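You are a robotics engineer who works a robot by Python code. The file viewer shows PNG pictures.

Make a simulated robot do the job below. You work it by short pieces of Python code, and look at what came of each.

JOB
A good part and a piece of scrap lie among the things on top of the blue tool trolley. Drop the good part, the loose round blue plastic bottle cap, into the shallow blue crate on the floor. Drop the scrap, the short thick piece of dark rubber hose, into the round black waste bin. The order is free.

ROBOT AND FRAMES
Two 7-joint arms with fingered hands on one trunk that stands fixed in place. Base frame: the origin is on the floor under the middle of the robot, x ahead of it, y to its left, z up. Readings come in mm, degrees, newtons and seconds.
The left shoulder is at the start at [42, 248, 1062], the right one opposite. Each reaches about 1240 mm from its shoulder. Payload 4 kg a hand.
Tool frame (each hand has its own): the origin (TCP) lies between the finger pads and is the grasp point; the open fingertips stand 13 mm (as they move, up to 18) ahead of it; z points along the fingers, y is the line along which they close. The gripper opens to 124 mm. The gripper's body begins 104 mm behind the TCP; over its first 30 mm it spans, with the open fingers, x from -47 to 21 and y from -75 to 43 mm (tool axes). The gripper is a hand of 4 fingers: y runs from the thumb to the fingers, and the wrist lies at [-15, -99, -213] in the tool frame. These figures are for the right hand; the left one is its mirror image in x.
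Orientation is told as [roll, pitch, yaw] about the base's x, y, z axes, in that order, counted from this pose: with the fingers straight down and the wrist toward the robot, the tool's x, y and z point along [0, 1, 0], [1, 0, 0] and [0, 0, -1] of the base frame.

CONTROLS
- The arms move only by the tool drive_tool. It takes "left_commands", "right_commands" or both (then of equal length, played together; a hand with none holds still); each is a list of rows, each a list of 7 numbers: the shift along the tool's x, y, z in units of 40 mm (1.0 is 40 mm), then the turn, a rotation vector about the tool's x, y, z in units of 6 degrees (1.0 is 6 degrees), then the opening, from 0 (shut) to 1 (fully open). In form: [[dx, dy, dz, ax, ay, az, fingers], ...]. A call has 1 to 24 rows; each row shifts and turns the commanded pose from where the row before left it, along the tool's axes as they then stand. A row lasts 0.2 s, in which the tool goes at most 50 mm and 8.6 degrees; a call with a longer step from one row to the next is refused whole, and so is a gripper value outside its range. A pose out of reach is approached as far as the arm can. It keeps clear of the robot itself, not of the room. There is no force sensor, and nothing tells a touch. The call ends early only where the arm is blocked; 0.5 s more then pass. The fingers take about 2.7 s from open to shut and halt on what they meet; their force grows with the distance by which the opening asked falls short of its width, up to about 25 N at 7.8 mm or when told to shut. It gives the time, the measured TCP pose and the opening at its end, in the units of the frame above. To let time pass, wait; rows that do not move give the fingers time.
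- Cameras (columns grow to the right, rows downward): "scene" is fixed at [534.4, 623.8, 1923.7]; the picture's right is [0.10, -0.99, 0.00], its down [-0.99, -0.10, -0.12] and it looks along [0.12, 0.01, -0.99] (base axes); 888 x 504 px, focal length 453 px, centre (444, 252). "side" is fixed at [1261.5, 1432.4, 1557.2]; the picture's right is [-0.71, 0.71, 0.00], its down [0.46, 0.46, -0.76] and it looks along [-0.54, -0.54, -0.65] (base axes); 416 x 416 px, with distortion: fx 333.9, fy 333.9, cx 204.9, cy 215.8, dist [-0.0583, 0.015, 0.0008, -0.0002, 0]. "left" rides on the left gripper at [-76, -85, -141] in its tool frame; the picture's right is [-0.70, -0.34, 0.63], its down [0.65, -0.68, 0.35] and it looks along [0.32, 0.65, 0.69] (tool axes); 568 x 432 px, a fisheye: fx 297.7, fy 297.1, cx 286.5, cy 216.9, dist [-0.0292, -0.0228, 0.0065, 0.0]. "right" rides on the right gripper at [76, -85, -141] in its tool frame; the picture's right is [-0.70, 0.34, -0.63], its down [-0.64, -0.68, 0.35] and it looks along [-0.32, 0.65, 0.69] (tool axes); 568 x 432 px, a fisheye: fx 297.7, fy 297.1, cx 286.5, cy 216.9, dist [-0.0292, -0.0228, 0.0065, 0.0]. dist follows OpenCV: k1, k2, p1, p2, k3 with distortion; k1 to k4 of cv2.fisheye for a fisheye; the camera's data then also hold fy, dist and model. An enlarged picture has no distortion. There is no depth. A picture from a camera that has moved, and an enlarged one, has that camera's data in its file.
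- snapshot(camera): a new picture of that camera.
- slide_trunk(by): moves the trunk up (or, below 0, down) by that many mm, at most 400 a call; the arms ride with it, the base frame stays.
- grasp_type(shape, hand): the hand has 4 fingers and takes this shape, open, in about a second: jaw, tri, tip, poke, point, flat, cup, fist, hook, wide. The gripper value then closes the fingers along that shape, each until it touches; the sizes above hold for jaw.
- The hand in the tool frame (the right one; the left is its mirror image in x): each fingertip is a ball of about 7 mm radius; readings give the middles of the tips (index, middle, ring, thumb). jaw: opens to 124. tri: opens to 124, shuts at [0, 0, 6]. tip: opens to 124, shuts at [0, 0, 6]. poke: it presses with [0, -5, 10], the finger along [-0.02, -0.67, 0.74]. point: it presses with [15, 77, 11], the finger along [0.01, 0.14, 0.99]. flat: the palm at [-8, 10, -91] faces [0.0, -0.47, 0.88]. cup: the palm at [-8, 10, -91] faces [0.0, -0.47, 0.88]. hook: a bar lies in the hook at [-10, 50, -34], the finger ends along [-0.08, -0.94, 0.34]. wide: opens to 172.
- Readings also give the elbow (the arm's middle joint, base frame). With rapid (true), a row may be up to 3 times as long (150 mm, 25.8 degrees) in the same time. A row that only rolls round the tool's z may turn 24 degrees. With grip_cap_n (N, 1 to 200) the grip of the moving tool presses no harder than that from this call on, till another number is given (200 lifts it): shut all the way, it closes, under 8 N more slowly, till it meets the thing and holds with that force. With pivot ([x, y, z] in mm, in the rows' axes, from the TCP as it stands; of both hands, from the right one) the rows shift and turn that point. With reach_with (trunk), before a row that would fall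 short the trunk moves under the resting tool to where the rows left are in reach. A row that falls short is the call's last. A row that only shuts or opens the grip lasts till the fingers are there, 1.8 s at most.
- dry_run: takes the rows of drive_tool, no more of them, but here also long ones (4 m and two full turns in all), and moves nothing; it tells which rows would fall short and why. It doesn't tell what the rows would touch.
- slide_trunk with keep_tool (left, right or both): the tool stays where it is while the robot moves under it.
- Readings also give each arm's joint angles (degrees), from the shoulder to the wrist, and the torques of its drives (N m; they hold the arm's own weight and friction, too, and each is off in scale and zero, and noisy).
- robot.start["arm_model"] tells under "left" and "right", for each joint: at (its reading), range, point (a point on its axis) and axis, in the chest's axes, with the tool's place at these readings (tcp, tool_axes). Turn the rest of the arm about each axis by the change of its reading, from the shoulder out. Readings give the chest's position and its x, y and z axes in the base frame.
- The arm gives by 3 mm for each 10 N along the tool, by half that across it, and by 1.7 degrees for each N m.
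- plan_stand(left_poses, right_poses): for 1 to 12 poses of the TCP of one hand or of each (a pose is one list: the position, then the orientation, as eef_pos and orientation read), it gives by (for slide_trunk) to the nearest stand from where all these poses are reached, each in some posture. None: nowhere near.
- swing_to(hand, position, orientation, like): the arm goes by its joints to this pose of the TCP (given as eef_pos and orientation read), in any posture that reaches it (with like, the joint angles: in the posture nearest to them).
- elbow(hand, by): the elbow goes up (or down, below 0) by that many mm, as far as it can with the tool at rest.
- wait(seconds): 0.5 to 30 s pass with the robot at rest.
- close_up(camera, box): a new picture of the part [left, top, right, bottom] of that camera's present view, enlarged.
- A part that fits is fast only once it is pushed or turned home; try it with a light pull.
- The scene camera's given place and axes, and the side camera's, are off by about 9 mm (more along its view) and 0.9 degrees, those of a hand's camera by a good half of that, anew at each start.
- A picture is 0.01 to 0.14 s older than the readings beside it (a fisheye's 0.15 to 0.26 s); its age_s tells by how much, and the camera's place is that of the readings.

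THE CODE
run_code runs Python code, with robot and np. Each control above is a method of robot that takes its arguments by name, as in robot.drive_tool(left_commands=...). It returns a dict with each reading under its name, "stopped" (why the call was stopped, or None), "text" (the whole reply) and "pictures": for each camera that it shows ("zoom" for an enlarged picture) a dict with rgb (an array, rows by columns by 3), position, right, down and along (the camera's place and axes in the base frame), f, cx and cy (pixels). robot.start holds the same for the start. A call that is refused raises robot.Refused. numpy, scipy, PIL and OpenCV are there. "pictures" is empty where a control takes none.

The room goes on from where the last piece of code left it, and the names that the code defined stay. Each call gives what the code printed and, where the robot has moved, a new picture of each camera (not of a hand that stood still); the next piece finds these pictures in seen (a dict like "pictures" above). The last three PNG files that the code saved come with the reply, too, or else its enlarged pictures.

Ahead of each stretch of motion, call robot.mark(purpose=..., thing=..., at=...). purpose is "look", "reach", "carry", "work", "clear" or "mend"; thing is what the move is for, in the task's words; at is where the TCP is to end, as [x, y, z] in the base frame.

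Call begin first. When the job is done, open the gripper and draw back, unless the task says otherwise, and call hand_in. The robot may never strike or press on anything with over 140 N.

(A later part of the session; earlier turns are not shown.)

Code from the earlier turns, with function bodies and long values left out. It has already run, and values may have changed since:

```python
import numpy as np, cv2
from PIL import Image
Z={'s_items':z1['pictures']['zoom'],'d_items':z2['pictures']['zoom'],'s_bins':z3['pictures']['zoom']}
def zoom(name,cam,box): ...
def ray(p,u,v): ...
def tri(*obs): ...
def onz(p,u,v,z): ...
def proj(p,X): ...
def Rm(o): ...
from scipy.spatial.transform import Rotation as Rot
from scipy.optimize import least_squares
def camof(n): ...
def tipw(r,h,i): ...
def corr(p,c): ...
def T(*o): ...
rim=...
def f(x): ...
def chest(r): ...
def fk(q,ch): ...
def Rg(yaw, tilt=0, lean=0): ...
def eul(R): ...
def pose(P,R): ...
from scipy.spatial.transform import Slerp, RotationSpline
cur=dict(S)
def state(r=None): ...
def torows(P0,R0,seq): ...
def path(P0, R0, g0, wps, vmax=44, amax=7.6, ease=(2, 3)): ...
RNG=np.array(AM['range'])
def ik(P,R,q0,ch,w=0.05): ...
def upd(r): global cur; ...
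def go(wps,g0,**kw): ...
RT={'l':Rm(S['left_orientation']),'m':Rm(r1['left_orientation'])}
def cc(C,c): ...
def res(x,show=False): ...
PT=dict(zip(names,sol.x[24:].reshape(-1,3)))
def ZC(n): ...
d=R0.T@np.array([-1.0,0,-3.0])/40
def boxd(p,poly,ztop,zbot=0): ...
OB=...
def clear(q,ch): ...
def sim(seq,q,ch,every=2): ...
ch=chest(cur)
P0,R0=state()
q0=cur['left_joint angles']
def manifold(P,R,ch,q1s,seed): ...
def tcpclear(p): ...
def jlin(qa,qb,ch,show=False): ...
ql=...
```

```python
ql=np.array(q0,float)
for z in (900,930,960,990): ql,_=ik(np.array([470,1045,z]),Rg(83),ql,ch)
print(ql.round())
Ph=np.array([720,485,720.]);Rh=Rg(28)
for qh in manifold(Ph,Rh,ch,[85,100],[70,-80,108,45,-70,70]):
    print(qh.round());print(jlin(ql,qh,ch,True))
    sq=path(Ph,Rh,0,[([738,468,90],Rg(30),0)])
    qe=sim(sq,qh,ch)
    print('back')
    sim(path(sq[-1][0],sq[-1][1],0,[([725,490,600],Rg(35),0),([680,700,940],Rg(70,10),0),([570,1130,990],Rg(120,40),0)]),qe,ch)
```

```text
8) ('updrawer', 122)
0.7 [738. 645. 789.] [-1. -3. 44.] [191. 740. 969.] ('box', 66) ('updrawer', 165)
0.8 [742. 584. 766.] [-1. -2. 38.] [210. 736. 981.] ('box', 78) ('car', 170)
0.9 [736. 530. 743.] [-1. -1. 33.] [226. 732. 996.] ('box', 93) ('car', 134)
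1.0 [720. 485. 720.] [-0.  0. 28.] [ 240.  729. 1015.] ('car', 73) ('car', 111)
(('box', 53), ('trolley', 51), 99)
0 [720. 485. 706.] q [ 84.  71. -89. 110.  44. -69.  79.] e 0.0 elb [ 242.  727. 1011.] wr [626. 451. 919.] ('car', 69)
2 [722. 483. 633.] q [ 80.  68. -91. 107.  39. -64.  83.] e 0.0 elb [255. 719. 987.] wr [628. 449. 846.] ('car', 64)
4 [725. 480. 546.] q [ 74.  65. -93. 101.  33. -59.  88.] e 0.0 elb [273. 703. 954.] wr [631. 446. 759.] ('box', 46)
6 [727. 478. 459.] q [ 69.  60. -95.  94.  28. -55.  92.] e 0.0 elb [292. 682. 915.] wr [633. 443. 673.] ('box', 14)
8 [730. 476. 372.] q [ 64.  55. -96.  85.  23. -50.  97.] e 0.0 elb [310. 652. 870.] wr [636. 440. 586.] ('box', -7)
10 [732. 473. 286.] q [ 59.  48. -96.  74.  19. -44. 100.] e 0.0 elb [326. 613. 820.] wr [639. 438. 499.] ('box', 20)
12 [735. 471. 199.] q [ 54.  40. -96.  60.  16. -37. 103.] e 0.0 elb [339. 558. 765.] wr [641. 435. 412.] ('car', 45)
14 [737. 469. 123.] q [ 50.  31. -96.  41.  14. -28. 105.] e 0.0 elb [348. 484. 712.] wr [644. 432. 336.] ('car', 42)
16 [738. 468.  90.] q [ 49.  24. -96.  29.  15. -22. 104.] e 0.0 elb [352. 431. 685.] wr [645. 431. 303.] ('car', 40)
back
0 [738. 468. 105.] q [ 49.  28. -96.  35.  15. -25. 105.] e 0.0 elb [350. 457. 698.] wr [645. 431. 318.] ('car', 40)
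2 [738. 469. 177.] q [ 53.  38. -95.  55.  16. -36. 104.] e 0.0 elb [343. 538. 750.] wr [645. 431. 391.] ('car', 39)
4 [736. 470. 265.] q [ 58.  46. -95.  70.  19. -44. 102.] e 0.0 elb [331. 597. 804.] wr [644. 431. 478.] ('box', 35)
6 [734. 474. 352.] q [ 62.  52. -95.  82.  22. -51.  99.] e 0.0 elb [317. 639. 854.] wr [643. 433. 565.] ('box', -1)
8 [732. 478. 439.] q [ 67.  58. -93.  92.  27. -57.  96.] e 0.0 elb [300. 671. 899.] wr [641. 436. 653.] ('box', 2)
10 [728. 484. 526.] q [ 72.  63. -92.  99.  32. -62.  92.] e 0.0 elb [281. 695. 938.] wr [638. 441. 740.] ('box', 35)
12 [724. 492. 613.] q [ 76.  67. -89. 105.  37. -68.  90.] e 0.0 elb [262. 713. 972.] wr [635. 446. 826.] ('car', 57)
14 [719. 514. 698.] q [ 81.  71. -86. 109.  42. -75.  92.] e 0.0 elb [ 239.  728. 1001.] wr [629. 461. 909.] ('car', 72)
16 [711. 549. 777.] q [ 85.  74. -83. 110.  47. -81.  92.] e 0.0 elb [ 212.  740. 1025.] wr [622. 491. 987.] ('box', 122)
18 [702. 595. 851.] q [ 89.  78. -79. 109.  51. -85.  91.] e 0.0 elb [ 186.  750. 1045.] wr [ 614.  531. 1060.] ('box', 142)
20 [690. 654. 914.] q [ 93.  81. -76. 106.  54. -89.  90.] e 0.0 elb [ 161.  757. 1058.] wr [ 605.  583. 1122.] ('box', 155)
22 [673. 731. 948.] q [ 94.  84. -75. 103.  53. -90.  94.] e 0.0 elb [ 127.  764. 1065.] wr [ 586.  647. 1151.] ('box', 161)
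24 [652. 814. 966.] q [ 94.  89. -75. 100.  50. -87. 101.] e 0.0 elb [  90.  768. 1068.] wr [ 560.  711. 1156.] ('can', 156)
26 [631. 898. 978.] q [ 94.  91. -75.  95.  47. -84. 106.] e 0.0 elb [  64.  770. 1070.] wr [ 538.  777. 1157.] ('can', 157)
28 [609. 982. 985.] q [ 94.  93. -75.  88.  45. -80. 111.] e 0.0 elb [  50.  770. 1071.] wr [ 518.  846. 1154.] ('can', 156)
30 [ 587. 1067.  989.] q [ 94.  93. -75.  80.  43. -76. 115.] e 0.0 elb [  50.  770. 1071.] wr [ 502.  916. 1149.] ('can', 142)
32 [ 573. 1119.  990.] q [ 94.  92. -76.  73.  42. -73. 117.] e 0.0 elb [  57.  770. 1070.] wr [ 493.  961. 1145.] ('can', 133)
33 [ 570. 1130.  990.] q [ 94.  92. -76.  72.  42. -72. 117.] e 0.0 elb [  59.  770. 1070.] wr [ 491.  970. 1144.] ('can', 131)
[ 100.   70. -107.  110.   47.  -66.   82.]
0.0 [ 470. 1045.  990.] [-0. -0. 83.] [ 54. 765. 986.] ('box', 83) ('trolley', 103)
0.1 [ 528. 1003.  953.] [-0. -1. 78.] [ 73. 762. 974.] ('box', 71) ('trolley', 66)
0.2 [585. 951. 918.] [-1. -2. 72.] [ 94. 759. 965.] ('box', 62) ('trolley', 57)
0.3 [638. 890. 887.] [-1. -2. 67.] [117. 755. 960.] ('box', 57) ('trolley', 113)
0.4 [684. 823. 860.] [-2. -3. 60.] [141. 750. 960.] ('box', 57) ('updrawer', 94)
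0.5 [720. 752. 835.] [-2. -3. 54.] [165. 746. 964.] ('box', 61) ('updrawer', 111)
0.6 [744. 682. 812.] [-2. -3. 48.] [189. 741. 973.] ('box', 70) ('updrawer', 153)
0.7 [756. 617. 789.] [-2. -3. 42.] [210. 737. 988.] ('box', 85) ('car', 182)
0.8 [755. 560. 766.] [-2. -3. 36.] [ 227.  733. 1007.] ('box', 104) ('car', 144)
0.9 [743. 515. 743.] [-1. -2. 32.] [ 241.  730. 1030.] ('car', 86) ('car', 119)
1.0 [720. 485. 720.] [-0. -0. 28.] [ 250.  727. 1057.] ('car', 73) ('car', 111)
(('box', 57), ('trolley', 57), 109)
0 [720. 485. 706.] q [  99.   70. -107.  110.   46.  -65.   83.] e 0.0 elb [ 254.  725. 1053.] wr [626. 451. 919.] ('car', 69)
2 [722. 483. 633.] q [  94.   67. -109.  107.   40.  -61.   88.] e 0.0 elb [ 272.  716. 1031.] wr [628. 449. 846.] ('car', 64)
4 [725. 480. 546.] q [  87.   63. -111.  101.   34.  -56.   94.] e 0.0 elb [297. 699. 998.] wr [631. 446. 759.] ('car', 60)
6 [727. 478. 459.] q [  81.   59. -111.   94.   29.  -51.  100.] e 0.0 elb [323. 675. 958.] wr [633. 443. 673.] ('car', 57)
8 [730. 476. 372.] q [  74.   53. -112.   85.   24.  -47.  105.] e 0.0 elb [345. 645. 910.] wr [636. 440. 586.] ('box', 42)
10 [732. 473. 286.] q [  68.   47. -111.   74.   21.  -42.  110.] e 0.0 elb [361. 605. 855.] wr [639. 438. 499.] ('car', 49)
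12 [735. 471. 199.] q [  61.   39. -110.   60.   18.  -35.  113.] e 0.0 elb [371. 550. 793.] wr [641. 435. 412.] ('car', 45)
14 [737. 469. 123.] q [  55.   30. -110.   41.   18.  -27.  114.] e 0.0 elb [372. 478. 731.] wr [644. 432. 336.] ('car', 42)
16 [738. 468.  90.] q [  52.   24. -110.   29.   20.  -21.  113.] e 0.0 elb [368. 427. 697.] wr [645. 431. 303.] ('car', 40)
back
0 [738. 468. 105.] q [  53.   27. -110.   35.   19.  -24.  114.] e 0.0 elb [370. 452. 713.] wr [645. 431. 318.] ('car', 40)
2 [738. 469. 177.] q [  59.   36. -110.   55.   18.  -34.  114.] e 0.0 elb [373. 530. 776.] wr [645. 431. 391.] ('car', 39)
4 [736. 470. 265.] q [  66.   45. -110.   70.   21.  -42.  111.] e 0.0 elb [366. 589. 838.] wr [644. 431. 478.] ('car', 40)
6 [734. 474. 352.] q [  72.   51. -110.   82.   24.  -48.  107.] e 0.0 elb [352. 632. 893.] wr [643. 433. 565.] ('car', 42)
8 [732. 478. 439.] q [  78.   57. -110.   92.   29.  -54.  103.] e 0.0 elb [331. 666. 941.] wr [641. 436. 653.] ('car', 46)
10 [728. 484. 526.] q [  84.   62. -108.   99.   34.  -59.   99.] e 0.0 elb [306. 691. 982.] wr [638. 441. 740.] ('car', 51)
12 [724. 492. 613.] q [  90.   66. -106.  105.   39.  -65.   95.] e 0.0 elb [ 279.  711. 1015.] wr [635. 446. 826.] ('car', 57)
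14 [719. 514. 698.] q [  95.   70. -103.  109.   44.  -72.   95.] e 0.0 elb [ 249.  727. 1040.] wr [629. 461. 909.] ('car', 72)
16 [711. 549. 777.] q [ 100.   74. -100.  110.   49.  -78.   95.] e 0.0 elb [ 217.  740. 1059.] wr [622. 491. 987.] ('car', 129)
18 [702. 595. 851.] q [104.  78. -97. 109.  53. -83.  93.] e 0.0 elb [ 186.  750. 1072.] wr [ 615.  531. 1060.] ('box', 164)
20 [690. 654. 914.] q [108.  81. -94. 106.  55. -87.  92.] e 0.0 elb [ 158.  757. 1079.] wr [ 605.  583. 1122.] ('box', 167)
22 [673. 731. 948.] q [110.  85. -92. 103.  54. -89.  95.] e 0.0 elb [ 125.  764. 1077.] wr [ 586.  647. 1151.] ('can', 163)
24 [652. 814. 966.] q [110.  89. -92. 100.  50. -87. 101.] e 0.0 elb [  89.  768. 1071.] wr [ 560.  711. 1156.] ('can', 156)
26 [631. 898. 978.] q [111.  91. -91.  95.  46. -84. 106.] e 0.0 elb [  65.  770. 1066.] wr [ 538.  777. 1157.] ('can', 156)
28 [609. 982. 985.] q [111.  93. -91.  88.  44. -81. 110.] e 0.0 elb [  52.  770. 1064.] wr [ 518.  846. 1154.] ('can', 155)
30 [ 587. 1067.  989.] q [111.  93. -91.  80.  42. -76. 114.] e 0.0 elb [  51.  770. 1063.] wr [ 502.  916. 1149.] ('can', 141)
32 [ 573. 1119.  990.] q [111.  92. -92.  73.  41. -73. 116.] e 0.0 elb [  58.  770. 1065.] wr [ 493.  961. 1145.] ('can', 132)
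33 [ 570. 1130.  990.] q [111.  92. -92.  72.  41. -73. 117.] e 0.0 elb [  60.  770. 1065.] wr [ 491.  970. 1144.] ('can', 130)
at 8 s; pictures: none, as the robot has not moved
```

```python
Ph=np.array([712,492,740.]);Rh=Rg(28)
qh=manifold(Ph,Rh,ch,[112],[70,-120,108,45,-65,85])[0];print(qh.round(),jlin(ql,qh,ch))
robot.mark(purpose='carry',thing='blue plastic bottle cap',at=[733,467,90])
r=go([([463,1053,915],Rg(85),0),([472,1043,995],Rg(83),0)],0.0,ease=(2,1))
assert r['left_opening']>45
r=upd(robot.swing_to(hand='left',position=[float(v) for v in Ph],orientation=[0,0,28],like=[float(v) for v in qh]))
```

```text
[ 112.   70. -119.  112.   49.  -64.   83.] (('box', 60), ('trolley', 66), 117)
stopped None t 9.9
  left_eef_pos [469.8, 1044.0, 991.9]
  left_orientation [0.2, -0.5, 83.1]
  left_opening 50.7
  left_fingertips [[-8.8, 32.1, 4.4], [9.9, 32.9, 5.7], [24.1, -6.3, -80.4], [0.4, -32.7, 6.4]]
  left_joint angles [-0.3, 78.6, 42.6, 80.4, 37.2, -99.1, 51.5]
  left_joint torques [13.55, 49.87, 13.86, 5.05, -0.63, 0.33, -0.4]
  left_elbow [58.3, 763.8, 980.5]
  chest position [6.7, 4.8, 1067.0]
  right_eef_pos [714.2, 33.8, 1146.5]
stopped None t 17.2
  left_eef_pos [712.4, 490.8, 740.0]
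  left_orientation [0.0, 0.4, 27.9]
  left_opening 49.6
  left_fingertips [[-7.9, 31.7, 4.7], [9.9, 32.9, 5.7], [24.1, -6.3, -80.4], [0.3, -32.3, 6.2]]
  left_joint angles [105.7, 71.8, -111.0, 112.4, 48.7, -66.0, 81.3]
  left_joint torques [29.34, -2.84, 17.17, 0.59, -0.59, -0.23, -0.27]
  left_elbow [236.2, 729.6, 1077.3]
  chest position [6.5, 3.1, 1070.4]
  right_eef_pos [714.4, 33.9, 1146.5]
at 17 s; pictures: scene, left, side
```

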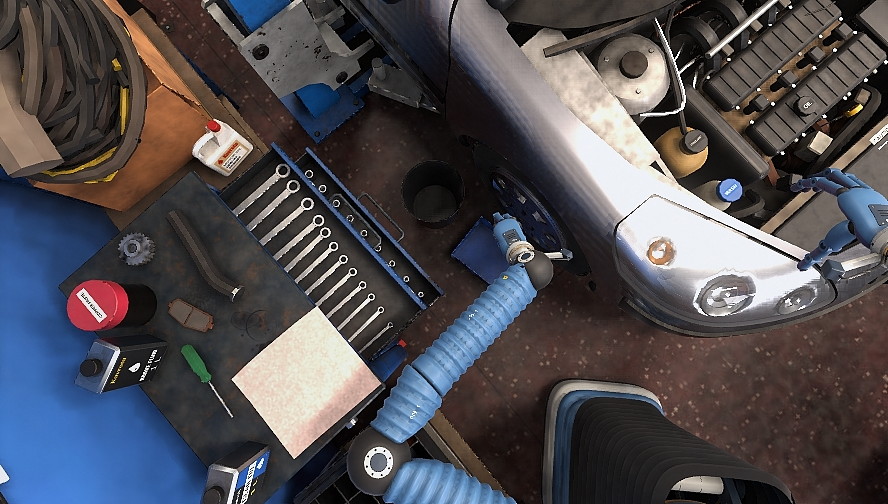

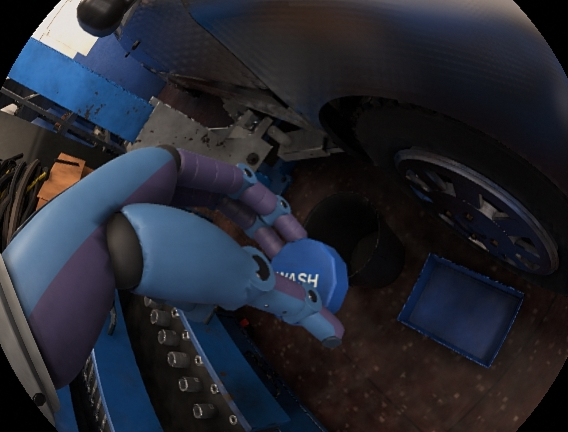

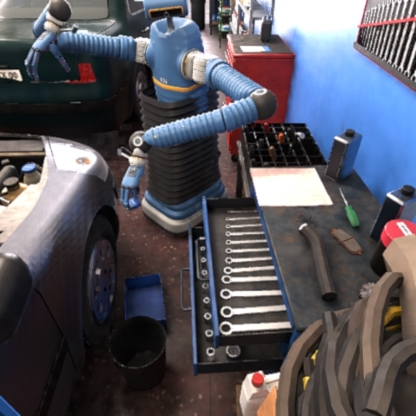

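```python
RT['o']=Rm(cur['left_orientation']);Z['o']=seen['left']
print([onz(ZC('o'),u,v,97) for u,v in [(430,254),(523,292),(490,367),(398,319)]])
r=go([([728,474,560],Rg(29),0),([732,470,440],Rg(30),0)],0.0,ease=(2,1))
q=np.array(cur['left_joint angles']);ch=chest(cur);print(clear(q,ch))
P0,R0=state();sim(path(P0,R0,0,[([734,467,90],Rg(30),0)]),q,ch,1)
```

```text
[array([901.9, 536.4,  97. ]), array([744. , 291.6,  97. ]), array([574.8, 393.3,  97. ]), array([739.9, 643.2,  97. ])]
stopped None t 20.2
  left_eef_pos [733.5, 472.3, 441.1]
  left_orientation [0.0, -0.4, 30.0]
  left_opening 48.6
  left_fingertips [[-7.9, 31.7, 4.7], [9.9, 32.9, 5.7], [24.1, -6.3, -80.4], [0.3, -32.3, 6.2]]
  left_joint angles [82.4, 56.3, -115.7, 92.7, 27.8, -51.1, 104.5]
  left_joint torques [35.23, 8.29, 13.41, 1.3, -0.34, -0.18, -0.38]
  left_elbow [337.8, 663.5, 963.5]
  chest position [6.5, 3.0, 1070.7]
  right_eef_pos [714.2, 33.7, 1146.6]
('car', 47)
0 [734. 472. 427.] q [  81.   55. -116.   90.   27.  -50.  105.] e 0.0 elb [346. 655. 953.] wr [639. 435. 640.] ('car', 46)
1 [734. 472. 400.] q [  79.   53. -116.   87.   26.  -48.  107.] e 0.0 elb [353. 645. 937.] wr [639. 434. 612.] ('car', 46)
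2 [734. 471. 358.] q [  75.   51. -116.   83.   24.  -46.  109.] e 0.0 elb [362. 629. 913.] wr [639. 434. 571.] ('car', 45)
3 [734. 470. 317.] q [  72.   48. -115.   78.   22.  -43.  112.] e 0.0 elb [369. 611. 886.] wr [640. 433. 530.] ('car', 45)
4 [734. 470. 276.] q [  69.   45. -115.   72.   20.  -41.  114.] e 0.0 elb [375. 590. 858.] wr [640. 433. 489.] ('car', 44)
5 [734. 469. 235.] q [  65.   41. -115.   66.   19.  -38.  115.] e 0.0 elb [378. 566. 829.] wr [640. 432. 448.] ('car', 44)
6 [734. 469. 193.] q [  62.   38. -114.   58.   18.  -34.  117.] e 0.0 elb [380. 538. 797.] wr [640. 432. 406.] ('car', 43)
7 [734. 468. 152.] q [  59.   33. -114.   49.   18.  -30.  118.] e 0.0 elb [380. 503. 763.] wr [640. 431. 365.] ('car', 43)
8 [734. 467. 121.] q [  56.   29. -114.   40.   18.  -26.  118.] e 0.0 elb [377. 469. 735.] wr [641. 431. 334.] ('car', 42)
9 [734. 467. 100.] q [  53.   25. -114.   33.   19.  -23.  117.] e 0.0 elb [373. 440. 714.] wr [641. 430. 314.] ('car', 42)
10 [734. 467.  90.] q [  52.   23. -114.   28.   20.  -20.  116.] e 0.0 elb [370. 421. 701.] wr [641. 430. 303.] ('car', 42)
at 20 s; pictures: scene, left, side
```

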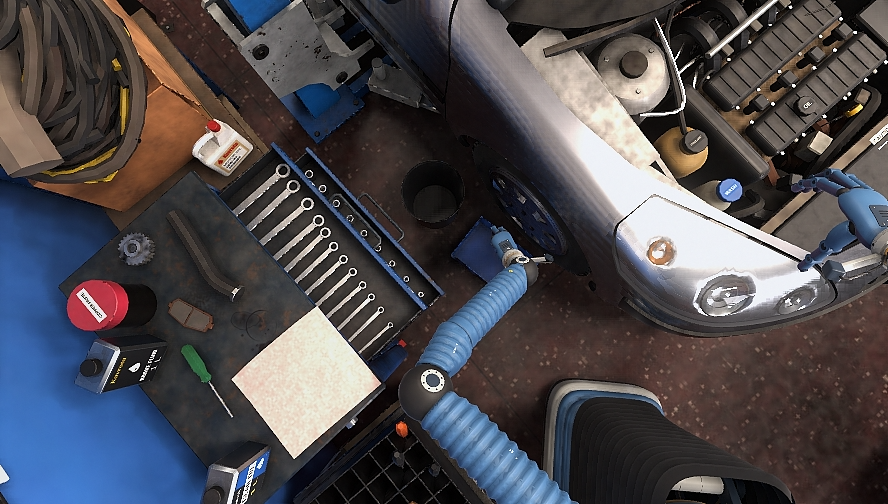

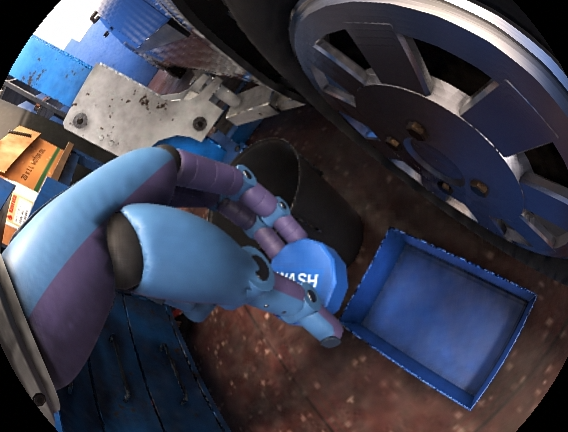

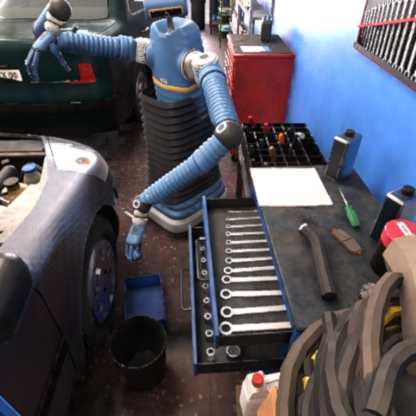

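```python
RT['p']=Rm(cur['left_orientation']);Z['p']=seen['left']
print([onz(ZC('p'),u,v,97) for u,v in [(390,228),(536,295),(471,410),(340,322)]])
r=go([([734,467,88],Rg(30),0)],0.0,ease=(2,3))
assert r['stopped'] is None and r['left_eef_pos'][2]<100
robot.mark(purpose='clear',thing='blue plastic bottle cap',at=[734,467,88])
r=upd(robot.drive_tool(left_commands=[[0,0,0,0,0,0,0.62]]))
```

```text
[array([901.9, 535.7,  97. ]), array([737.8, 288.9,  97. ]), array([573.2, 395.9,  97. ]), array([738.9, 639.4,  97. ])]
stopped None t 23.6
  left_eef_pos [735.6, 467.3, 87.8]
  left_orientation [-0.1, 0.1, 30.3]
  left_opening 48.6
  left_fingertips [[-7.9, 31.7, 4.7], [9.9, 32.9, 5.7], [24.1, -6.3, -80.4], [0.3, -32.3, 6.2]]
  left_joint angles [52.4, 23.7, -113.5, 29.5, 19.8, -21.3, 116.7]
  left_joint torques [36.74, 12.22, 4.34, -4.41, 0.0, -0.63, -0.47]
  left_elbow [370.5, 426.2, 705.7]
  chest position [7.9, 0.3, 1071.2]
  right_eef_pos [714.2, 33.7, 1146.7]
stopped None t 25.0
  left_eef_pos [735.1, 466.9, 87.8]
  left_orientation [-0.1, 0.1, 30.3]
  left_opening 76.3
  left_fingertips [[-8.0, 45.3, 5.5], [9.5, 45.5, 4.4], [23.6, -10.1, -69.5], [0.5, -46.3, 5.3]]
  left_joint angles [52.5, 23.8, -113.4, 29.7, 19.7, -21.4, 116.8]
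  left_joint torques [36.41, 13.12, 4.68, -4.89, -0.12, -0.51, -0.37]
  left_elbow [369.3, 425.8, 704.2]
  chest position [8.0, 0.2, 1071.2]
  right_eef_pos [714.2, 33.7, 1146.6]
at 25 s; pictures: scene, left, side
```

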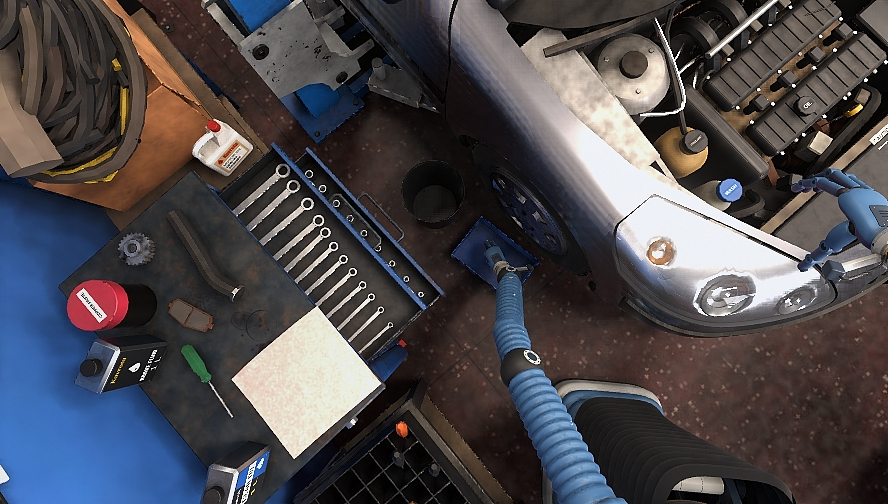

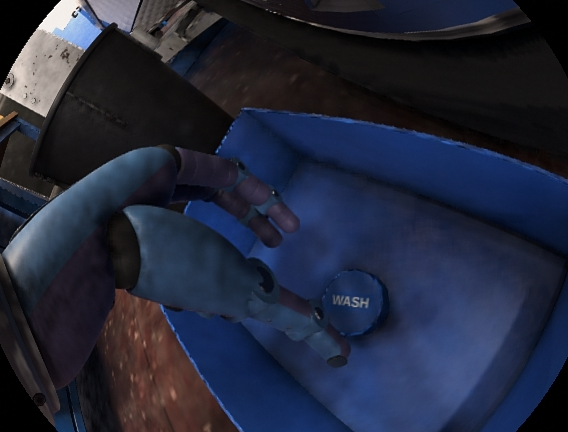

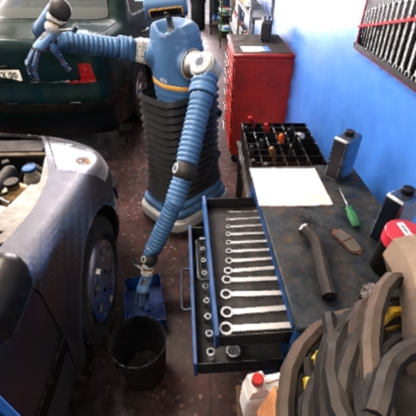

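```python
RT['q']=Rm(cur['left_orientation']);Z['q']=seen['left']
print('cap in crate',onz(ZC('q'),350,302,20))
print('hub',T(('p',440,160),('l_bins',277,141)),'bolts',T(('p',416,128),('l_bins',263,122)),T(('p',480,187),('l_bins',323,138)),T(('p',392,142),('l_bins',236,141)))
rim['p']=[(272,139),(297,163),(297,195),(245,150)]
def f(x): return [np.linalg.norm(onz(ZC(n),u,v,x[2])[:2]-x[:2]+1e-9)-x[3] for n in rim for u,v in rim[n]]
s=least_squares(f,[950,730,270,118],diff_step=1e-2,loss='soft_l1');print('bin',s.x,np.round(s.fun,1))
rim['q']=[(113,24),(60,95),(32,173)]
s=least_squares(f,[950,730,270,118],diff_step=1e-2,loss='soft_l1');print('bin',s.x,np.round(s.fun[-7:],1))
hl=[(264,74),(305,56),(318,162),(358,140),(372,252),(410,221),(442,299),(467,266)]
H=np.array([onz(ZC('s_items'),u,v,869.5) for u,v in hl]);HC=(H[0::2]+H[1::2])/2;print(HC,np.linalg.norm(H[0::2]-H[1::2],axis=1))
print('dir',np.degrees(np.arctan2(*(HC[0]-HC[2])[1::-1])))
P0,R0=state();ch=chest(cur)
for tilt in(25,30,35,40):
    G=np.array([585,1224,877.]);Rq=Rg(128.6,tilt)
    sq=path(P0,R0,1,[([728,480,600],Rg(33),1),([690,680,950],Rg(70,10),1),([570,1150,990],Rq,1),(G,Rq,1)])
    w=G+Rq@np.array([15,-99,-213])
    print(tilt,np.linalg.norm(w-fk(cur['left_joint angles'],ch)[2][1]).round(),robot.dry_run(left_commands=torows(P0,R0,sq[1::2]+[sq[-1]]))['text'])
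```

```text
cap in crate [729.8 469.6  20. ]
hub (array([887.1, 398.9, 286. ]), [0.6, 0.6]) bolts (array([870.2, 402.5, 374.4]), [1.6, 1.6]) (array([810.2, 362.9, 351.2]), [0.6, 0.6]) (array([903.8, 441.8, 325.6]), [1.5, 1.5])
bin [950.85290915 731.85119612 266.314149   118.68829615] [ 0.3  1.3  1.5  0.5  2.7  0.6  0.3 -0.8  0.9 -0.1  1.5 -0.4  1.9 -3.   0.1  0.7 -0.2  4.5 -0.5 -1.4 -0.3 -1.8  0.1 -2.2  1.6 -2.1 -0.2  0.1  3.  -3.2 -2.8 -6.8 -0.7 -0.1]
bin [951.57599108 732.37638081 264.21267417 118.66285835] [-1.9 -7.7 -2.1  2.2 -1.3 -0.5 -0. ]
[[ 692.6  1311.75  869.5 ]
 [ 622.7  1254.35  869.5 ]
 [ 554.4  1198.45  869.5 ]
 [ 520.6  1139.35  869.5 ]] [37.69575573 38.02959374 40.23493507 33.83858744]
dir 39.3458025483639
25 987.0 every row is in reach
left fingertips at the last pose, as now bent (base frame): [[566.0, 1263.0, 877.0], [553.0, 1255.0, 870.0], [553.0, 1183.0, 931.0], [617.0, 1188.0, 874.0]]
30 972.0 every row is in reach
left fingertips at the last pose, as now bent (base frame): [[566.0, 1264.0, 878.0], [554.0, 1255.0, 869.0], [549.0, 1180.0, 926.0], [617.0, 1188.0, 874.0]]
35 958.0 every row is in reach
left fingertips at the last pose, as now bent (base frame): [[566.0, 1264.0, 879.0], [554.0, 1256.0, 869.0], [546.0, 1178.0, 921.0], [617.0, 1188.0, 874.0]]
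40 946.0 every row is in reach
left fingertips at the last pose, as now bent (base frame): [[566.0, 1264.0, 879.0], [555.0, 1256.0, 868.0], [543.0, 1176.0, 915.0], [618.0, 1189.0, 874.0]]
at 25 s; pictures: scene, side
```

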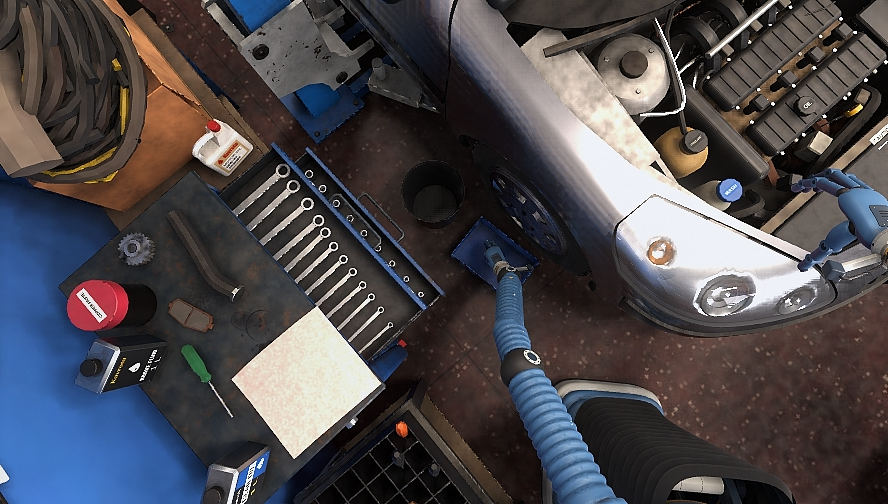

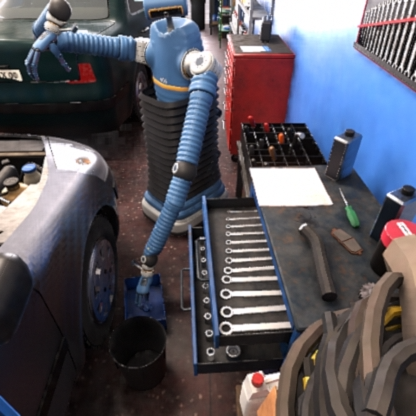

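```python
OB['car']=([(520,-100),(600,140),(700,255),(880,415),(1200,720),(1700,1250),(2500,0),(900,-600)],830)
OB['bin']=([(951+120*np.cos(a),732+120*np.sin(a)) for a in np.arange(12)*np.pi/6],268)
G=np.array([590,1227.5,876.]);TILT=32;Rq=Rg(129.3,TILT)
hose_w=np.array([[692.6,1311.7,869.5],[622.7,1254.3,869.5],[554.4,1198.5,869.5],[513,1127,869.5]])
hose_t=(hose_w-G)@Rq
far=Rq.T@np.array([np.cos(np.radians(39.3)),np.sin(np.radians(39.3)),0])
def Rdrop(az,incl=90):
    # hose's far end pointing down by incl (outward along az), wrist-to-TCP vector toward azimuth az
    wv=-np.array([15,-99,-213.]);b=wv-(wv@far)*far;b/=np.linalg.norm(b)
    e=np.array([np.cos(np.radians(az)),np.sin(np.radians(az)),0]);i=np.radians(incl)
    F=e*np.cos(i)-np.array([0,0,1])*np.sin(i);B=e*np.sin(i)+np.array([0,0,1])*np.cos(i)
    return np.c_[F,B,np.cross(F,B)]@np.c_[far,b,np.cross(far,b)].T
def mid(Ra,Rb,s): return Slerp([0,1],Rot.from_matrix([Ra,Rb]))(s).as_matrix()
def simh(seq,q,ch,every=2):
    q=np.array(q,float)
    for i,(P,R,g) in enumerate(seq):
        qn,e=ik(P,R,q,ch);dq=np.abs(qn-q).max();q=qn;J=fk(q,ch)[2];hw=P+hose_t@R.T
        hc=min([(round(boxd(h,*o)-20),k) for h in hw for k,o in OB.items()])
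        if i%every==0 or i==len(seq)-1: print(i,P.round(),'q',q.round(),'dq',round(dq),'e',round(e,1),'elb',J[3].round(),clear(q,ch),hc)
    return q
P0,R0=state();q=cur['left_joint angles']
pre=G-Rq[:,2]*30+np.array([0,0,55])
sa=path(P0,R0,0.62,[([730,474,300],Rg(30),0.62),([722,500,680],Rg(38),0.62),([700,640,920],Rg(62,6),0.62)])
q=sim(sa,q,ch,3);print(len(sa))
sb=path(sa[-1][0],sa[-1][1],1,[([620,980,1000],Rg(108,24),0.8),(pre,Rq,0.62)])
q=sim(sb,q,ch,3);print(len(sb))
q=sim(path(pre,Rq,0,[(G,Rq,0)]),q,ch,3);qg=q
for az in(28,38):
    Rd=Rdrop(az);print('rot',np.degrees(Rot.from_matrix(Rd@Rq.T).magnitude()))
    off=(hose_t[:3]@Rd.T).mean(0);D=np.array([951-off[0],732-off[1],400])
    sc=path(G,Rq,0,[(G+[0,-10,90],Rq,0),([760,1030,1010],mid(Rq,Rd,0.35),0),([915,800,860],mid(Rq,Rd,0.8),0),(D+[0,0,250],Rd,0),(D,Rd,0)])
    simh(sc,qg,ch);print((D+hose_t@Rd.T).round())
```

```text
0 [735. 467. 102.] q [  53.   26. -113.   33.   19.  -23.  117.] e 0.0 elb [374. 440. 715.] wr [642. 431. 315.] ('car', 53)
3 [732. 471. 216.] q [  64.   40. -114.   62.   18.  -36.  116.] e 0.0 elb [378. 555. 816.] wr [639. 434. 429.] ('car', 58)
6 [729. 476. 344.] q [  74.   50. -115.   81.   23.  -45.  110.] e 0.0 elb [360. 625. 904.] wr [636. 438. 557.] ('box', 58)
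9 [727. 482. 472.] q [  83.   59. -114.   95.   30.  -54.  104.] e 0.0 elb [328. 671. 974.] wr [636. 440. 685.] ('car', 63)
12 [724. 491. 600.] q [  92.   65. -112.  104.   39.  -62.   97.] e 0.0 elb [ 290.  702. 1028.] wr [636. 444. 813.] ('car', 67)
15 [720. 511. 726.] q [ 101.   70. -108.  109.   47.  -72.   93.] e 0.0 elb [ 252.  722. 1066.] wr [633. 458. 939.] ('car', 86)
18 [710. 573. 837.] q [ 108.   76. -103.  109.   53.  -81.   92.] e 0.0 elb [ 205.  740. 1087.] wr [ 627.  510. 1049.] ('box', 175)
21 [701. 633. 912.] q [ 113.   79. -100.  106.   57.  -86.   90.] e 0.0 elb [ 177.  748. 1096.] wr [ 621.  564. 1123.] ('box', 177)
22 [700. 640. 920.] q [ 113.   79. -100.  105.   57.  -87.   90.] e 0.0 elb [ 175.  748. 1097.] wr [ 621.  570. 1131.] ('box', 178)
23
0 [697. 652. 926.] q [113.  80. -99. 105.  57. -87.  90.] e 0.0 elb [ 168.  750. 1096.] wr [ 617.  580. 1136.] ('box', 177)
3 [671. 753. 966.] q [116.  85. -98. 100.  54. -90.  94.] e 0.0 elb [ 125.  759. 1089.] wr [ 590.  664. 1168.] ('can', 169)
6 [643. 873. 993.] q [117.  88. -96.  92.  51. -90.  99.] e 0.0 elb [  98.  763. 1083.] wr [ 568.  763. 1187.] ('can', 163)
9 [ 617.  995. 1000.] q [117.  88. -96.  80.  47. -87. 105.] e 0.0 elb [  96.  763. 1083.] wr [ 554.  868. 1187.] ('can', 163)
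12 [ 594. 1118.  985.] q [116.  85. -97.  63.  45. -80. 108.] e 0.0 elb [ 121.  760. 1088.] wr [ 545.  973. 1164.] ('trolley', 157)
15 [ 579. 1208.  960.] q [112.  79. -99.  45.  47. -71. 110.] e 0.0 elb [ 171.  749. 1093.] wr [ 543. 1052. 1133.] ('copper', 106)
16 [ 578. 1217.  956.] q [111.  78. -99.  42.  48. -70. 110.] e 0.0 elb [ 180.  747. 1094.] wr [ 543. 1061. 1129.] ('copper', 97)
17
0 [ 579. 1219.  946.] q [110.  78. -99.  42.  48. -69. 110.] e 0.0 elb [ 183.  746. 1091.] wr [ 545. 1063. 1119.] ('copper', 94)
3 [ 589. 1226.  884.] q [ 103.   76. -101.   37.   53.  -63.  113.] e 0.0 elb [ 204.  740. 1075.] wr [ 554. 1070. 1057.] ('trolley', 53)
4 [ 590. 1228.  876.] q [ 102.   76. -101.   37.   54.  -62.  113.] e 0.0 elb [ 208.  739. 1073.] wr [ 556. 1071. 1049.] ('trolley', 45)
rot 166.92915136375808
0 [ 590. 1227.  890.] q [ 104.   76. -100.   37.   53.  -64.  112.] dq 1 e 0.0 elb [ 206.  740. 1077.] ('trolley', 59) (12, 'trolley')
2 [ 590. 1219.  961.] q [111.  76. -99.  39.  48. -69. 109.] dq 4 e 0.0 elb [ 200.  741. 1097.] ('copper', 101) (82, 'trolley')
4 [ 608. 1191.  985.] q [ 114.   79. -100.   49.   41.  -70.  103.] dq 5 e 0.0 elb [ 174.  748. 1098.] ('copper', 141) (101, 'trolley')
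6 [ 655. 1142.  999.] q [ 115.   79. -101.   57.   34.  -69.   98.] dq 4 e 0.0 elb [ 175.  748. 1099.] ('trolley', 170) (114, 'trolley')
8 [ 711. 1085. 1007.] q [ 115.   77. -103.   63.   29.  -68.   93.] dq 3 e 0.0 elb [ 192.  743. 1103.] ('box', 181) (143, 'trolley')
10 [ 759. 1031. 1010.] q [ 115.   75. -105.   67.   25.  -66.   86.] dq 3 e 0.0 elb [ 208.  738. 1107.] ('box', 183) (169, 'trolley')
12 [ 795.  984. 1002.] q [ 115.   74. -107.   71.   22.  -62.   79.] dq 3 e 0.0 elb [ 218.  734. 1108.] ('box', 184) (196, 'trolley')
14 [830. 935. 981.] q [ 114.   72. -109.   74.   19.  -58.   73.] dq 3 e 0.0 elb [ 232.  729. 1107.] ('box', 185) (204, 'updrawer')
16 [863. 887. 949.] q [ 112.   70. -112.   76.   16.  -53.   66.] dq 3 e 0.0 elb [ 249.  722. 1106.] ('box', 186) (212, 'updrawer')
18 [891. 843. 909.] q [ 111.   68. -115.   77.   14.  -47.   60.] dq 3 e 0.0 elb [ 268.  713. 1103.] ('trolley', 182) (216, 'car')
20 [913. 804. 865.] q [ 110.   65. -118.   77.   13.  -40.   53.] dq 4 e 0.0 elb [ 287.  704. 1099.] ('trolley', 178) (190, 'car')
22 [931. 765. 798.] q [ 106.   62. -122.   75.    9.  -34.   49.] dq 3 e 0.0 elb [ 315.  689. 1087.] ('car', 151) (167, 'car')
24 [943. 737. 719.] q [ 101.   58. -123.   72.    4.  -29.   49.] dq 3 e 0.0 elb [ 344.  670. 1062.] ('car', 120) (155, 'car')
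26 [947. 727. 635.] q [  94.   54. -123.   66.   -3.  -22.   50.] dq 4 e 0.0 elb [ 368.  650. 1022.] ('updrawer', 107) (160, 'car')
28 [947. 727. 549.] q [  83.   51. -115.   57.  -15.  -21.   59.] dq 6 e 0.0 elb [380. 626. 956.] ('updrawer', 58) (129, 'bin')
30 [947. 727. 464.] q [  72.   45. -106.   44.  -30.  -18.   71.] dq 9 e 0.0 elb [391. 585. 881.] ('updrawer', 38) (43, 'bin')
32 [947. 727. 411.] q [  65.   38. -100.   32.  -49.  -15.   87.] dq 9 e 0.1 elb [399. 540. 827.] ('lowdrawer', 43) (-10, 'bin')
33 [947. 727. 400.] q [ 64.  37. -99.  28. -55. -14.  93.] dq 6 e 0.1 elb [402. 526. 816.] ('lowdrawer', 42) (-21, 'bin')
[[951. 732. 267.]
 [951. 732. 358.]
 [951. 732. 446.]
 [926. 747. 523.]]
rot 159.93471702168543
0 [ 590. 1227.  890.] q [ 104.   76. -100.   37.   53.  -64.  112.] dq 1 e 0.0 elb [ 206.  740. 1077.] ('trolley', 59) (12, 'trolley')
2 [ 590. 1219.  961.] q [111.  76. -99.  39.  48. -69. 109.] dq 4 e 0.0 elb [ 199.  741. 1098.] ('copper', 101) (83, 'trolley')
4 [ 610. 1189.  986.] q [ 114.   78. -100.   48.   41.  -70.  103.] dq 5 e 0.0 elb [ 179.  747. 1099.] ('copper', 144) (100, 'trolley')
6 [ 661. 1136. 1000.] q [ 115.   78. -102.   56.   35.  -71.   97.] dq 3 e 0.0 elb [ 186.  745. 1103.] ('trolley', 173) (114, 'trolley')
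8 [ 720. 1076. 1008.] q [ 115.   75. -104.   61.   31.  -70.   91.] dq 3 e 0.0 elb [ 208.  738. 1108.] ('box', 184) (150, 'trolley')
10 [ 767. 1022. 1010.] q [ 115.   73. -106.   65.   27.  -69.   83.] dq 4 e 0.0 elb [ 226.  731. 1113.] ('box', 187) (181, 'trolley')
12 [805. 971. 998.] q [ 115.   71. -108.   69.   25.  -66.   76.] dq 4 e 0.0 elb [ 240.  725. 1114.] ('box', 188) (197, 'updrawer')
14 [841. 919. 972.] q [ 114.   69. -110.   72.   22.  -62.   70.] dq 3 e 0.0 elb [ 258.  717. 1114.] ('box', 190) (200, 'updrawer')
16 [874. 870. 935.] q [ 112.   66. -113.   74.   20.  -57.   63.] dq 3 e 0.0 elb [ 279.  708. 1111.] ('box', 191) (210, 'updrawer')
18 [901. 825. 891.] q [ 110.   64. -116.   75.   19.  -52.   56.] dq 4 e 0.0 elb [ 300.  697. 1106.] ('box', 192) (207, 'car')
20 [922. 786. 838.] q [ 108.   61. -120.   74.   18.  -46.   49.] dq 3 e 0.0 elb [ 322.  684. 1099.] ('car', 170) (182, 'car')
22 [938. 750. 762.] q [ 104.   57. -122.   72.   15.  -41.   47.] dq 3 e 0.0 elb [ 352.  665. 1078.] ('car', 122) (161, 'car')
24 [948. 728. 679.] q [  99.   53. -125.   68.   11.  -35.   46.] dq 3 e 0.0 elb [ 380.  642. 1048.] ('car', 101) (156, 'car')
26 [948. 726. 593.] q [  91.   49. -124.   61.    4.  -31.   51.] dq 5 e 0.0 elb [399. 619. 998.] ('car', 99) (160, 'car')
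28 [948. 726. 507.] q [  81.   44. -120.   50.   -4.  -28.   60.] dq 6 e 0.0 elb [415. 584. 933.] ('updrawer', 78) (87, 'bin')
30 [948. 726. 432.] q [  73.   37. -117.   36.  -12.  -24.   69.] dq 7 e 0.0 elb [426. 534. 863.] ('updrawer', 80) (12, 'bin')
32 [948. 726. 400.] q [  68.   32. -115.   26.  -18.  -20.   76.] dq 4 e 0.0 elb [429. 496. 825.] ('lowdrawer', 76) (-21, 'bin')
[[951. 732. 267.]
 [951. 732. 358.]
 [951. 732. 446.]
 [924. 743. 523.]]
at 25 s; pictures: none, as the robot has not moved
```

```python
robot.mark(purpose='clear',thing='blue plastic bottle cap',at=[700,640,920])
r=go([([730,474,300],Rg(30),0.62),([722,500,680],Rg(38),0.62),([700,640,920],Rg(62,6),0.62)],0.62,vmax=47,ease=(2,2))
assert r['stopped'] is None and r['left_elbow'][2]>1020
robot.mark(purpose='reach',thing='dark rubber hose',at=[590,1228,876])
upd(robot.grasp_type(shape='jaw',hand='left'))
r=go([([620,980,1000],Rg(108,24),0.8),(pre,Rq,0.62)],1.0)
```

```text
stopped None t 30.4
  left_eef_pos [700.7, 637.7, 923.1]
  left_orientation [-5.9, -0.3, 61.4]
  left_opening 76.3
  left_fingertips [[-8.0, 45.3, 5.5], [9.5, 45.5, 4.4], [23.8, -9.3, -66.8], [0.5, -46.3, 5.3]]
  left_joint angles [111.2, 78.8, -97.7, 106.3, 56.4, -87.9, 90.3]
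  left_joint torques [24.74, -8.65, 17.27, -0.69, -0.77, 0.02, -0.31]
  left_elbow [172.5, 751.3, 1103.6]
  chest position [4.7, 4.1, 1076.6]
  right_eef_pos [714.2, 33.6, 1146.7]
stopped None t 31.3
  left_eef_pos [700.9, 637.6, 922.7]
  left_orientation [-5.9, -0.3, 61.4]
  left_opening 123.2
  left_fingertips [[-8.2, 67.8, 4.9], [9.1, 69.0, 4.9], [25.2, 59.8, 1.0], [-0.8, -68.6, 1.0]]
  left_joint angles [111.2, 78.8, -97.7, 106.3, 56.4, -87.8, 90.3]
  left_joint torques [25.99, -7.72, 17.4, -1.43, -0.86, -0.17, -0.28]
  left_elbow [172.5, 751.3, 1103.6]
  chest position [4.7, 4.2, 1076.6]
  right_eef_pos [714.2, 33.6, 1146.7]
stopped None t 35.2
  left_eef_pos [571.8, 1219.7, 951.6]
  left_orientation [-31.8, 0.3, 129.7]
  left_opening 75.4
  left_fingertips [[-8.6, 44.2, 4.7], [8.8, 45.5, 4.4], [25.3, 46.5, 0.0], [0.1, -45.0, 4.8]]
  left_joint angles [102.4, 80.2, -86.2, 45.4, 43.3, -72.6, 110.1]
  left_joint torques [20.75, -2.82, 11.5, 0.92, -0.86, 0.16, -0.35]
  left_elbow [161.7, 754.9, 1082.8]
  chest position [4.3, 4.9, 1076.5]
  right_eef_pos [714.1, 33.6, 1146.7]
at 35 s; pictures: scene, left, side
```

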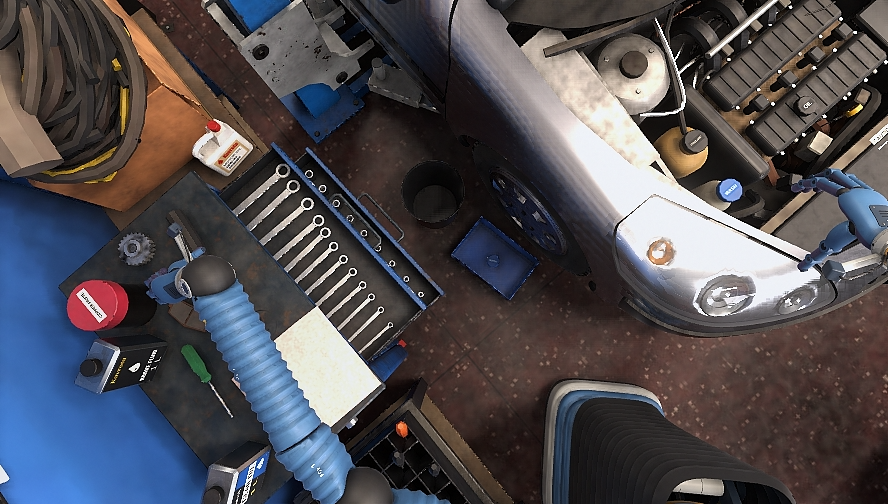

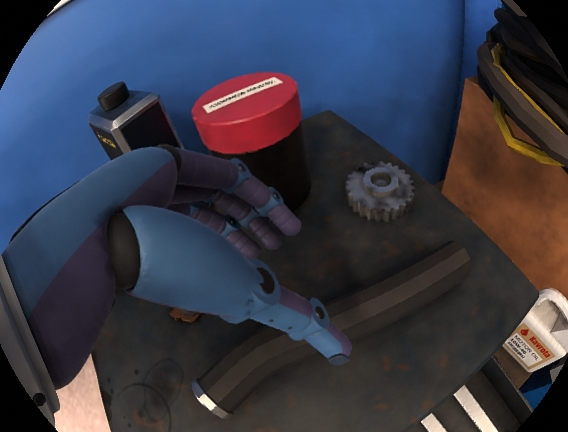

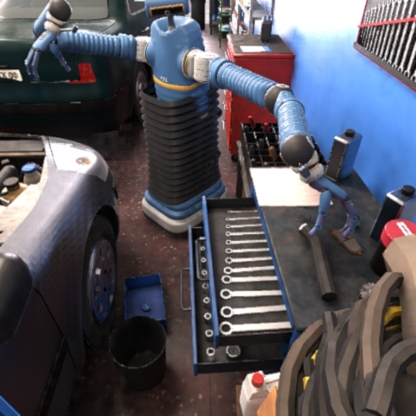

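```python
RT['t']=Rm(cur['left_orientation']);Z['t']=seen['left']
zoom('t_hose','left',[180,180,490,432])
p=ZC('t_hose');im=np.ascontiguousarray(p['rgb']).copy();im=np.clip(im.astype(float)*1.6,0,255).astype(np.uint8)
n=np.array([-0.633,0.774,0])
for a,b in zip(hose_w[:-1],hose_w[1:]):
    for s in np.linspace(0,1,8):
        X=a+(b-a)*s;d=(b-a)/np.linalg.norm(b-a);v=X-p['position'];m=np.cross(d,v);m/=np.linalg.norm(m)
        for k,c in((0,(0,255,0)),(19,(255,255,0)),(-19,(255,255,0))):
            u=proj(p,X+k*m);cv2.circle(im,(int(u[0]),int(u[1])),2,c,-1)
u=proj(p,[590,1227.5,869.5]);cv2.circle(im,(int(u[0]),int(u[1])),5,(255,0,0),2)
Image.fromarray(im).save('ov.png')
print('gear',onz(ZC('t'),384,181,PT['gear'][2]),PT['gear'])
```

```text
gear [ 602.8 1394.2  871.1] [ 599.43653388 1395.43291453  871.0505247 ]
at 35 s; pictures: ov.png
```

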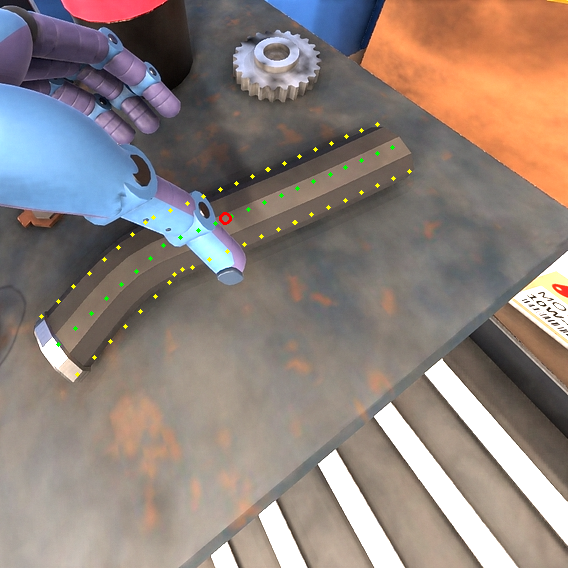

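```python
G=np.array([590.5,1227,875.])
r=go([(G+[-5,-3,32],Rq,0.6),(G,Rq,0.56)],0.62,vmax=30,ease=(1,2))
for i in range(4): print(tipw(cur,'left',i).round(1))
zoom('tmp','side',[280,195,370,285])
```

```text
stopped None t 36.7
  left_eef_pos [591.6, 1226.8, 874.1]
  left_orientation [-32.1, -0.2, 129.2]
  left_opening 69.0
  left_fingertips [[-7.7, 42.4, 5.0], [8.6, 41.9, 5.4], [24.8, 41.5, 0.7], [-0.3, -41.3, 5.4]]
  left_joint angles [96.9, 77.6, -88.2, 40.9, 46.8, -66.1, 113.2]
  left_joint torques [24.26, 1.93, 10.48, -0.37, -0.76, 0.08, -0.44]
  left_elbow [190.3, 749.4, 1062.9]
  chest position [8.5, 5.6, 1067.7]
  right_eef_pos [714.1, 33.5, 1146.8]
[ 571.9 1265.5  874.1]
[ 561.7 1256.5  865.1]
[ 549.3 1246.   860.5]
[ 620.1 1196.8  869.5]
at 37 s; pictures: scene, left, side, 081_zoom.png
```

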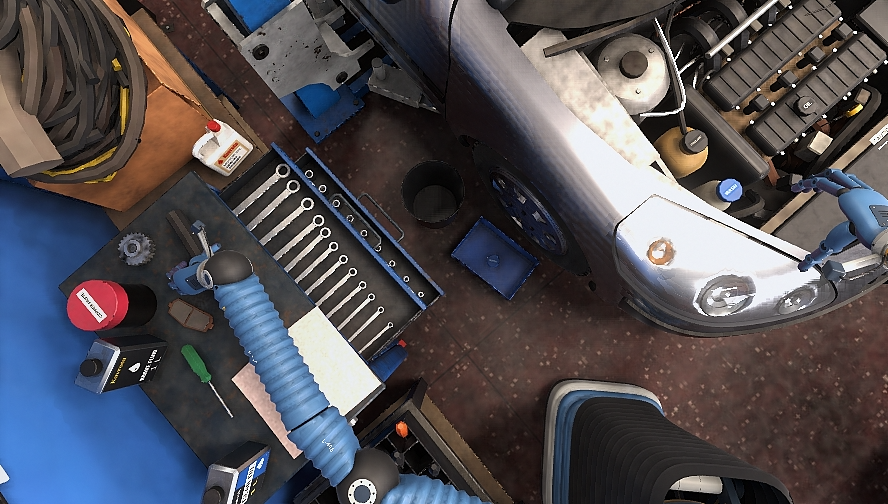

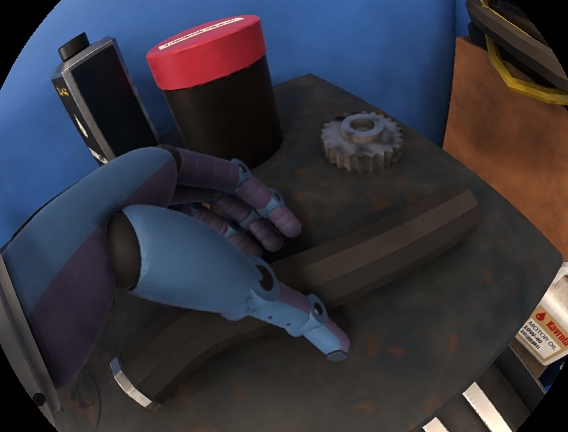

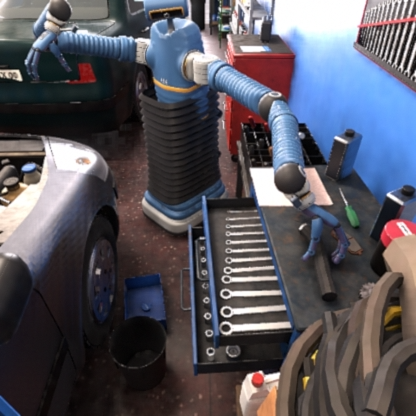

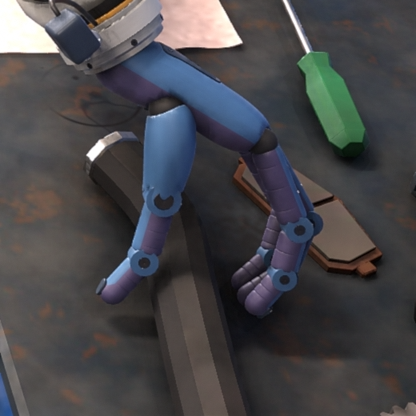

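```python
r=upd(robot.drive_tool(left_commands=[[0,0,0,0,0,0,0.0]],grip_cap_n=200))
for i in range(4): print(tipw(cur,'left',i).round(1))
zoom('tmp','side',[280,195,370,285])
```

```text
stopped None t 38.4
  left_eef_pos [592.3, 1225.1, 874.6]
  left_orientation [-32.1, -0.2, 129.2]
  left_opening 39.1
  left_fingertips [[-7.4, 26.9, 4.8], [9.0, 27.8, 5.3], [26.0, 27.5, 0.2], [0.1, -25.6, 8.2]]
  left_joint angles [96.9, 77.5, -88.2, 40.8, 46.8, -66.1, 113.2]
  left_joint torques [21.82, 3.66, 10.24, -0.39, -0.6, 0.06, -0.29]
  left_elbow [190.3, 749.4, 1062.9]
  chest position [8.5, 5.3, 1067.7]
  right_eef_pos [714.3, 33.3, 1146.6]
[ 582.1 1251.5  874.6]
[ 571.  1243.6  865.4]
[ 557.9 1232.6  860.7]
[ 611.8 1208.   867.5]
at 38 s; pictures: scene, left, side, 084_zoom.png
```

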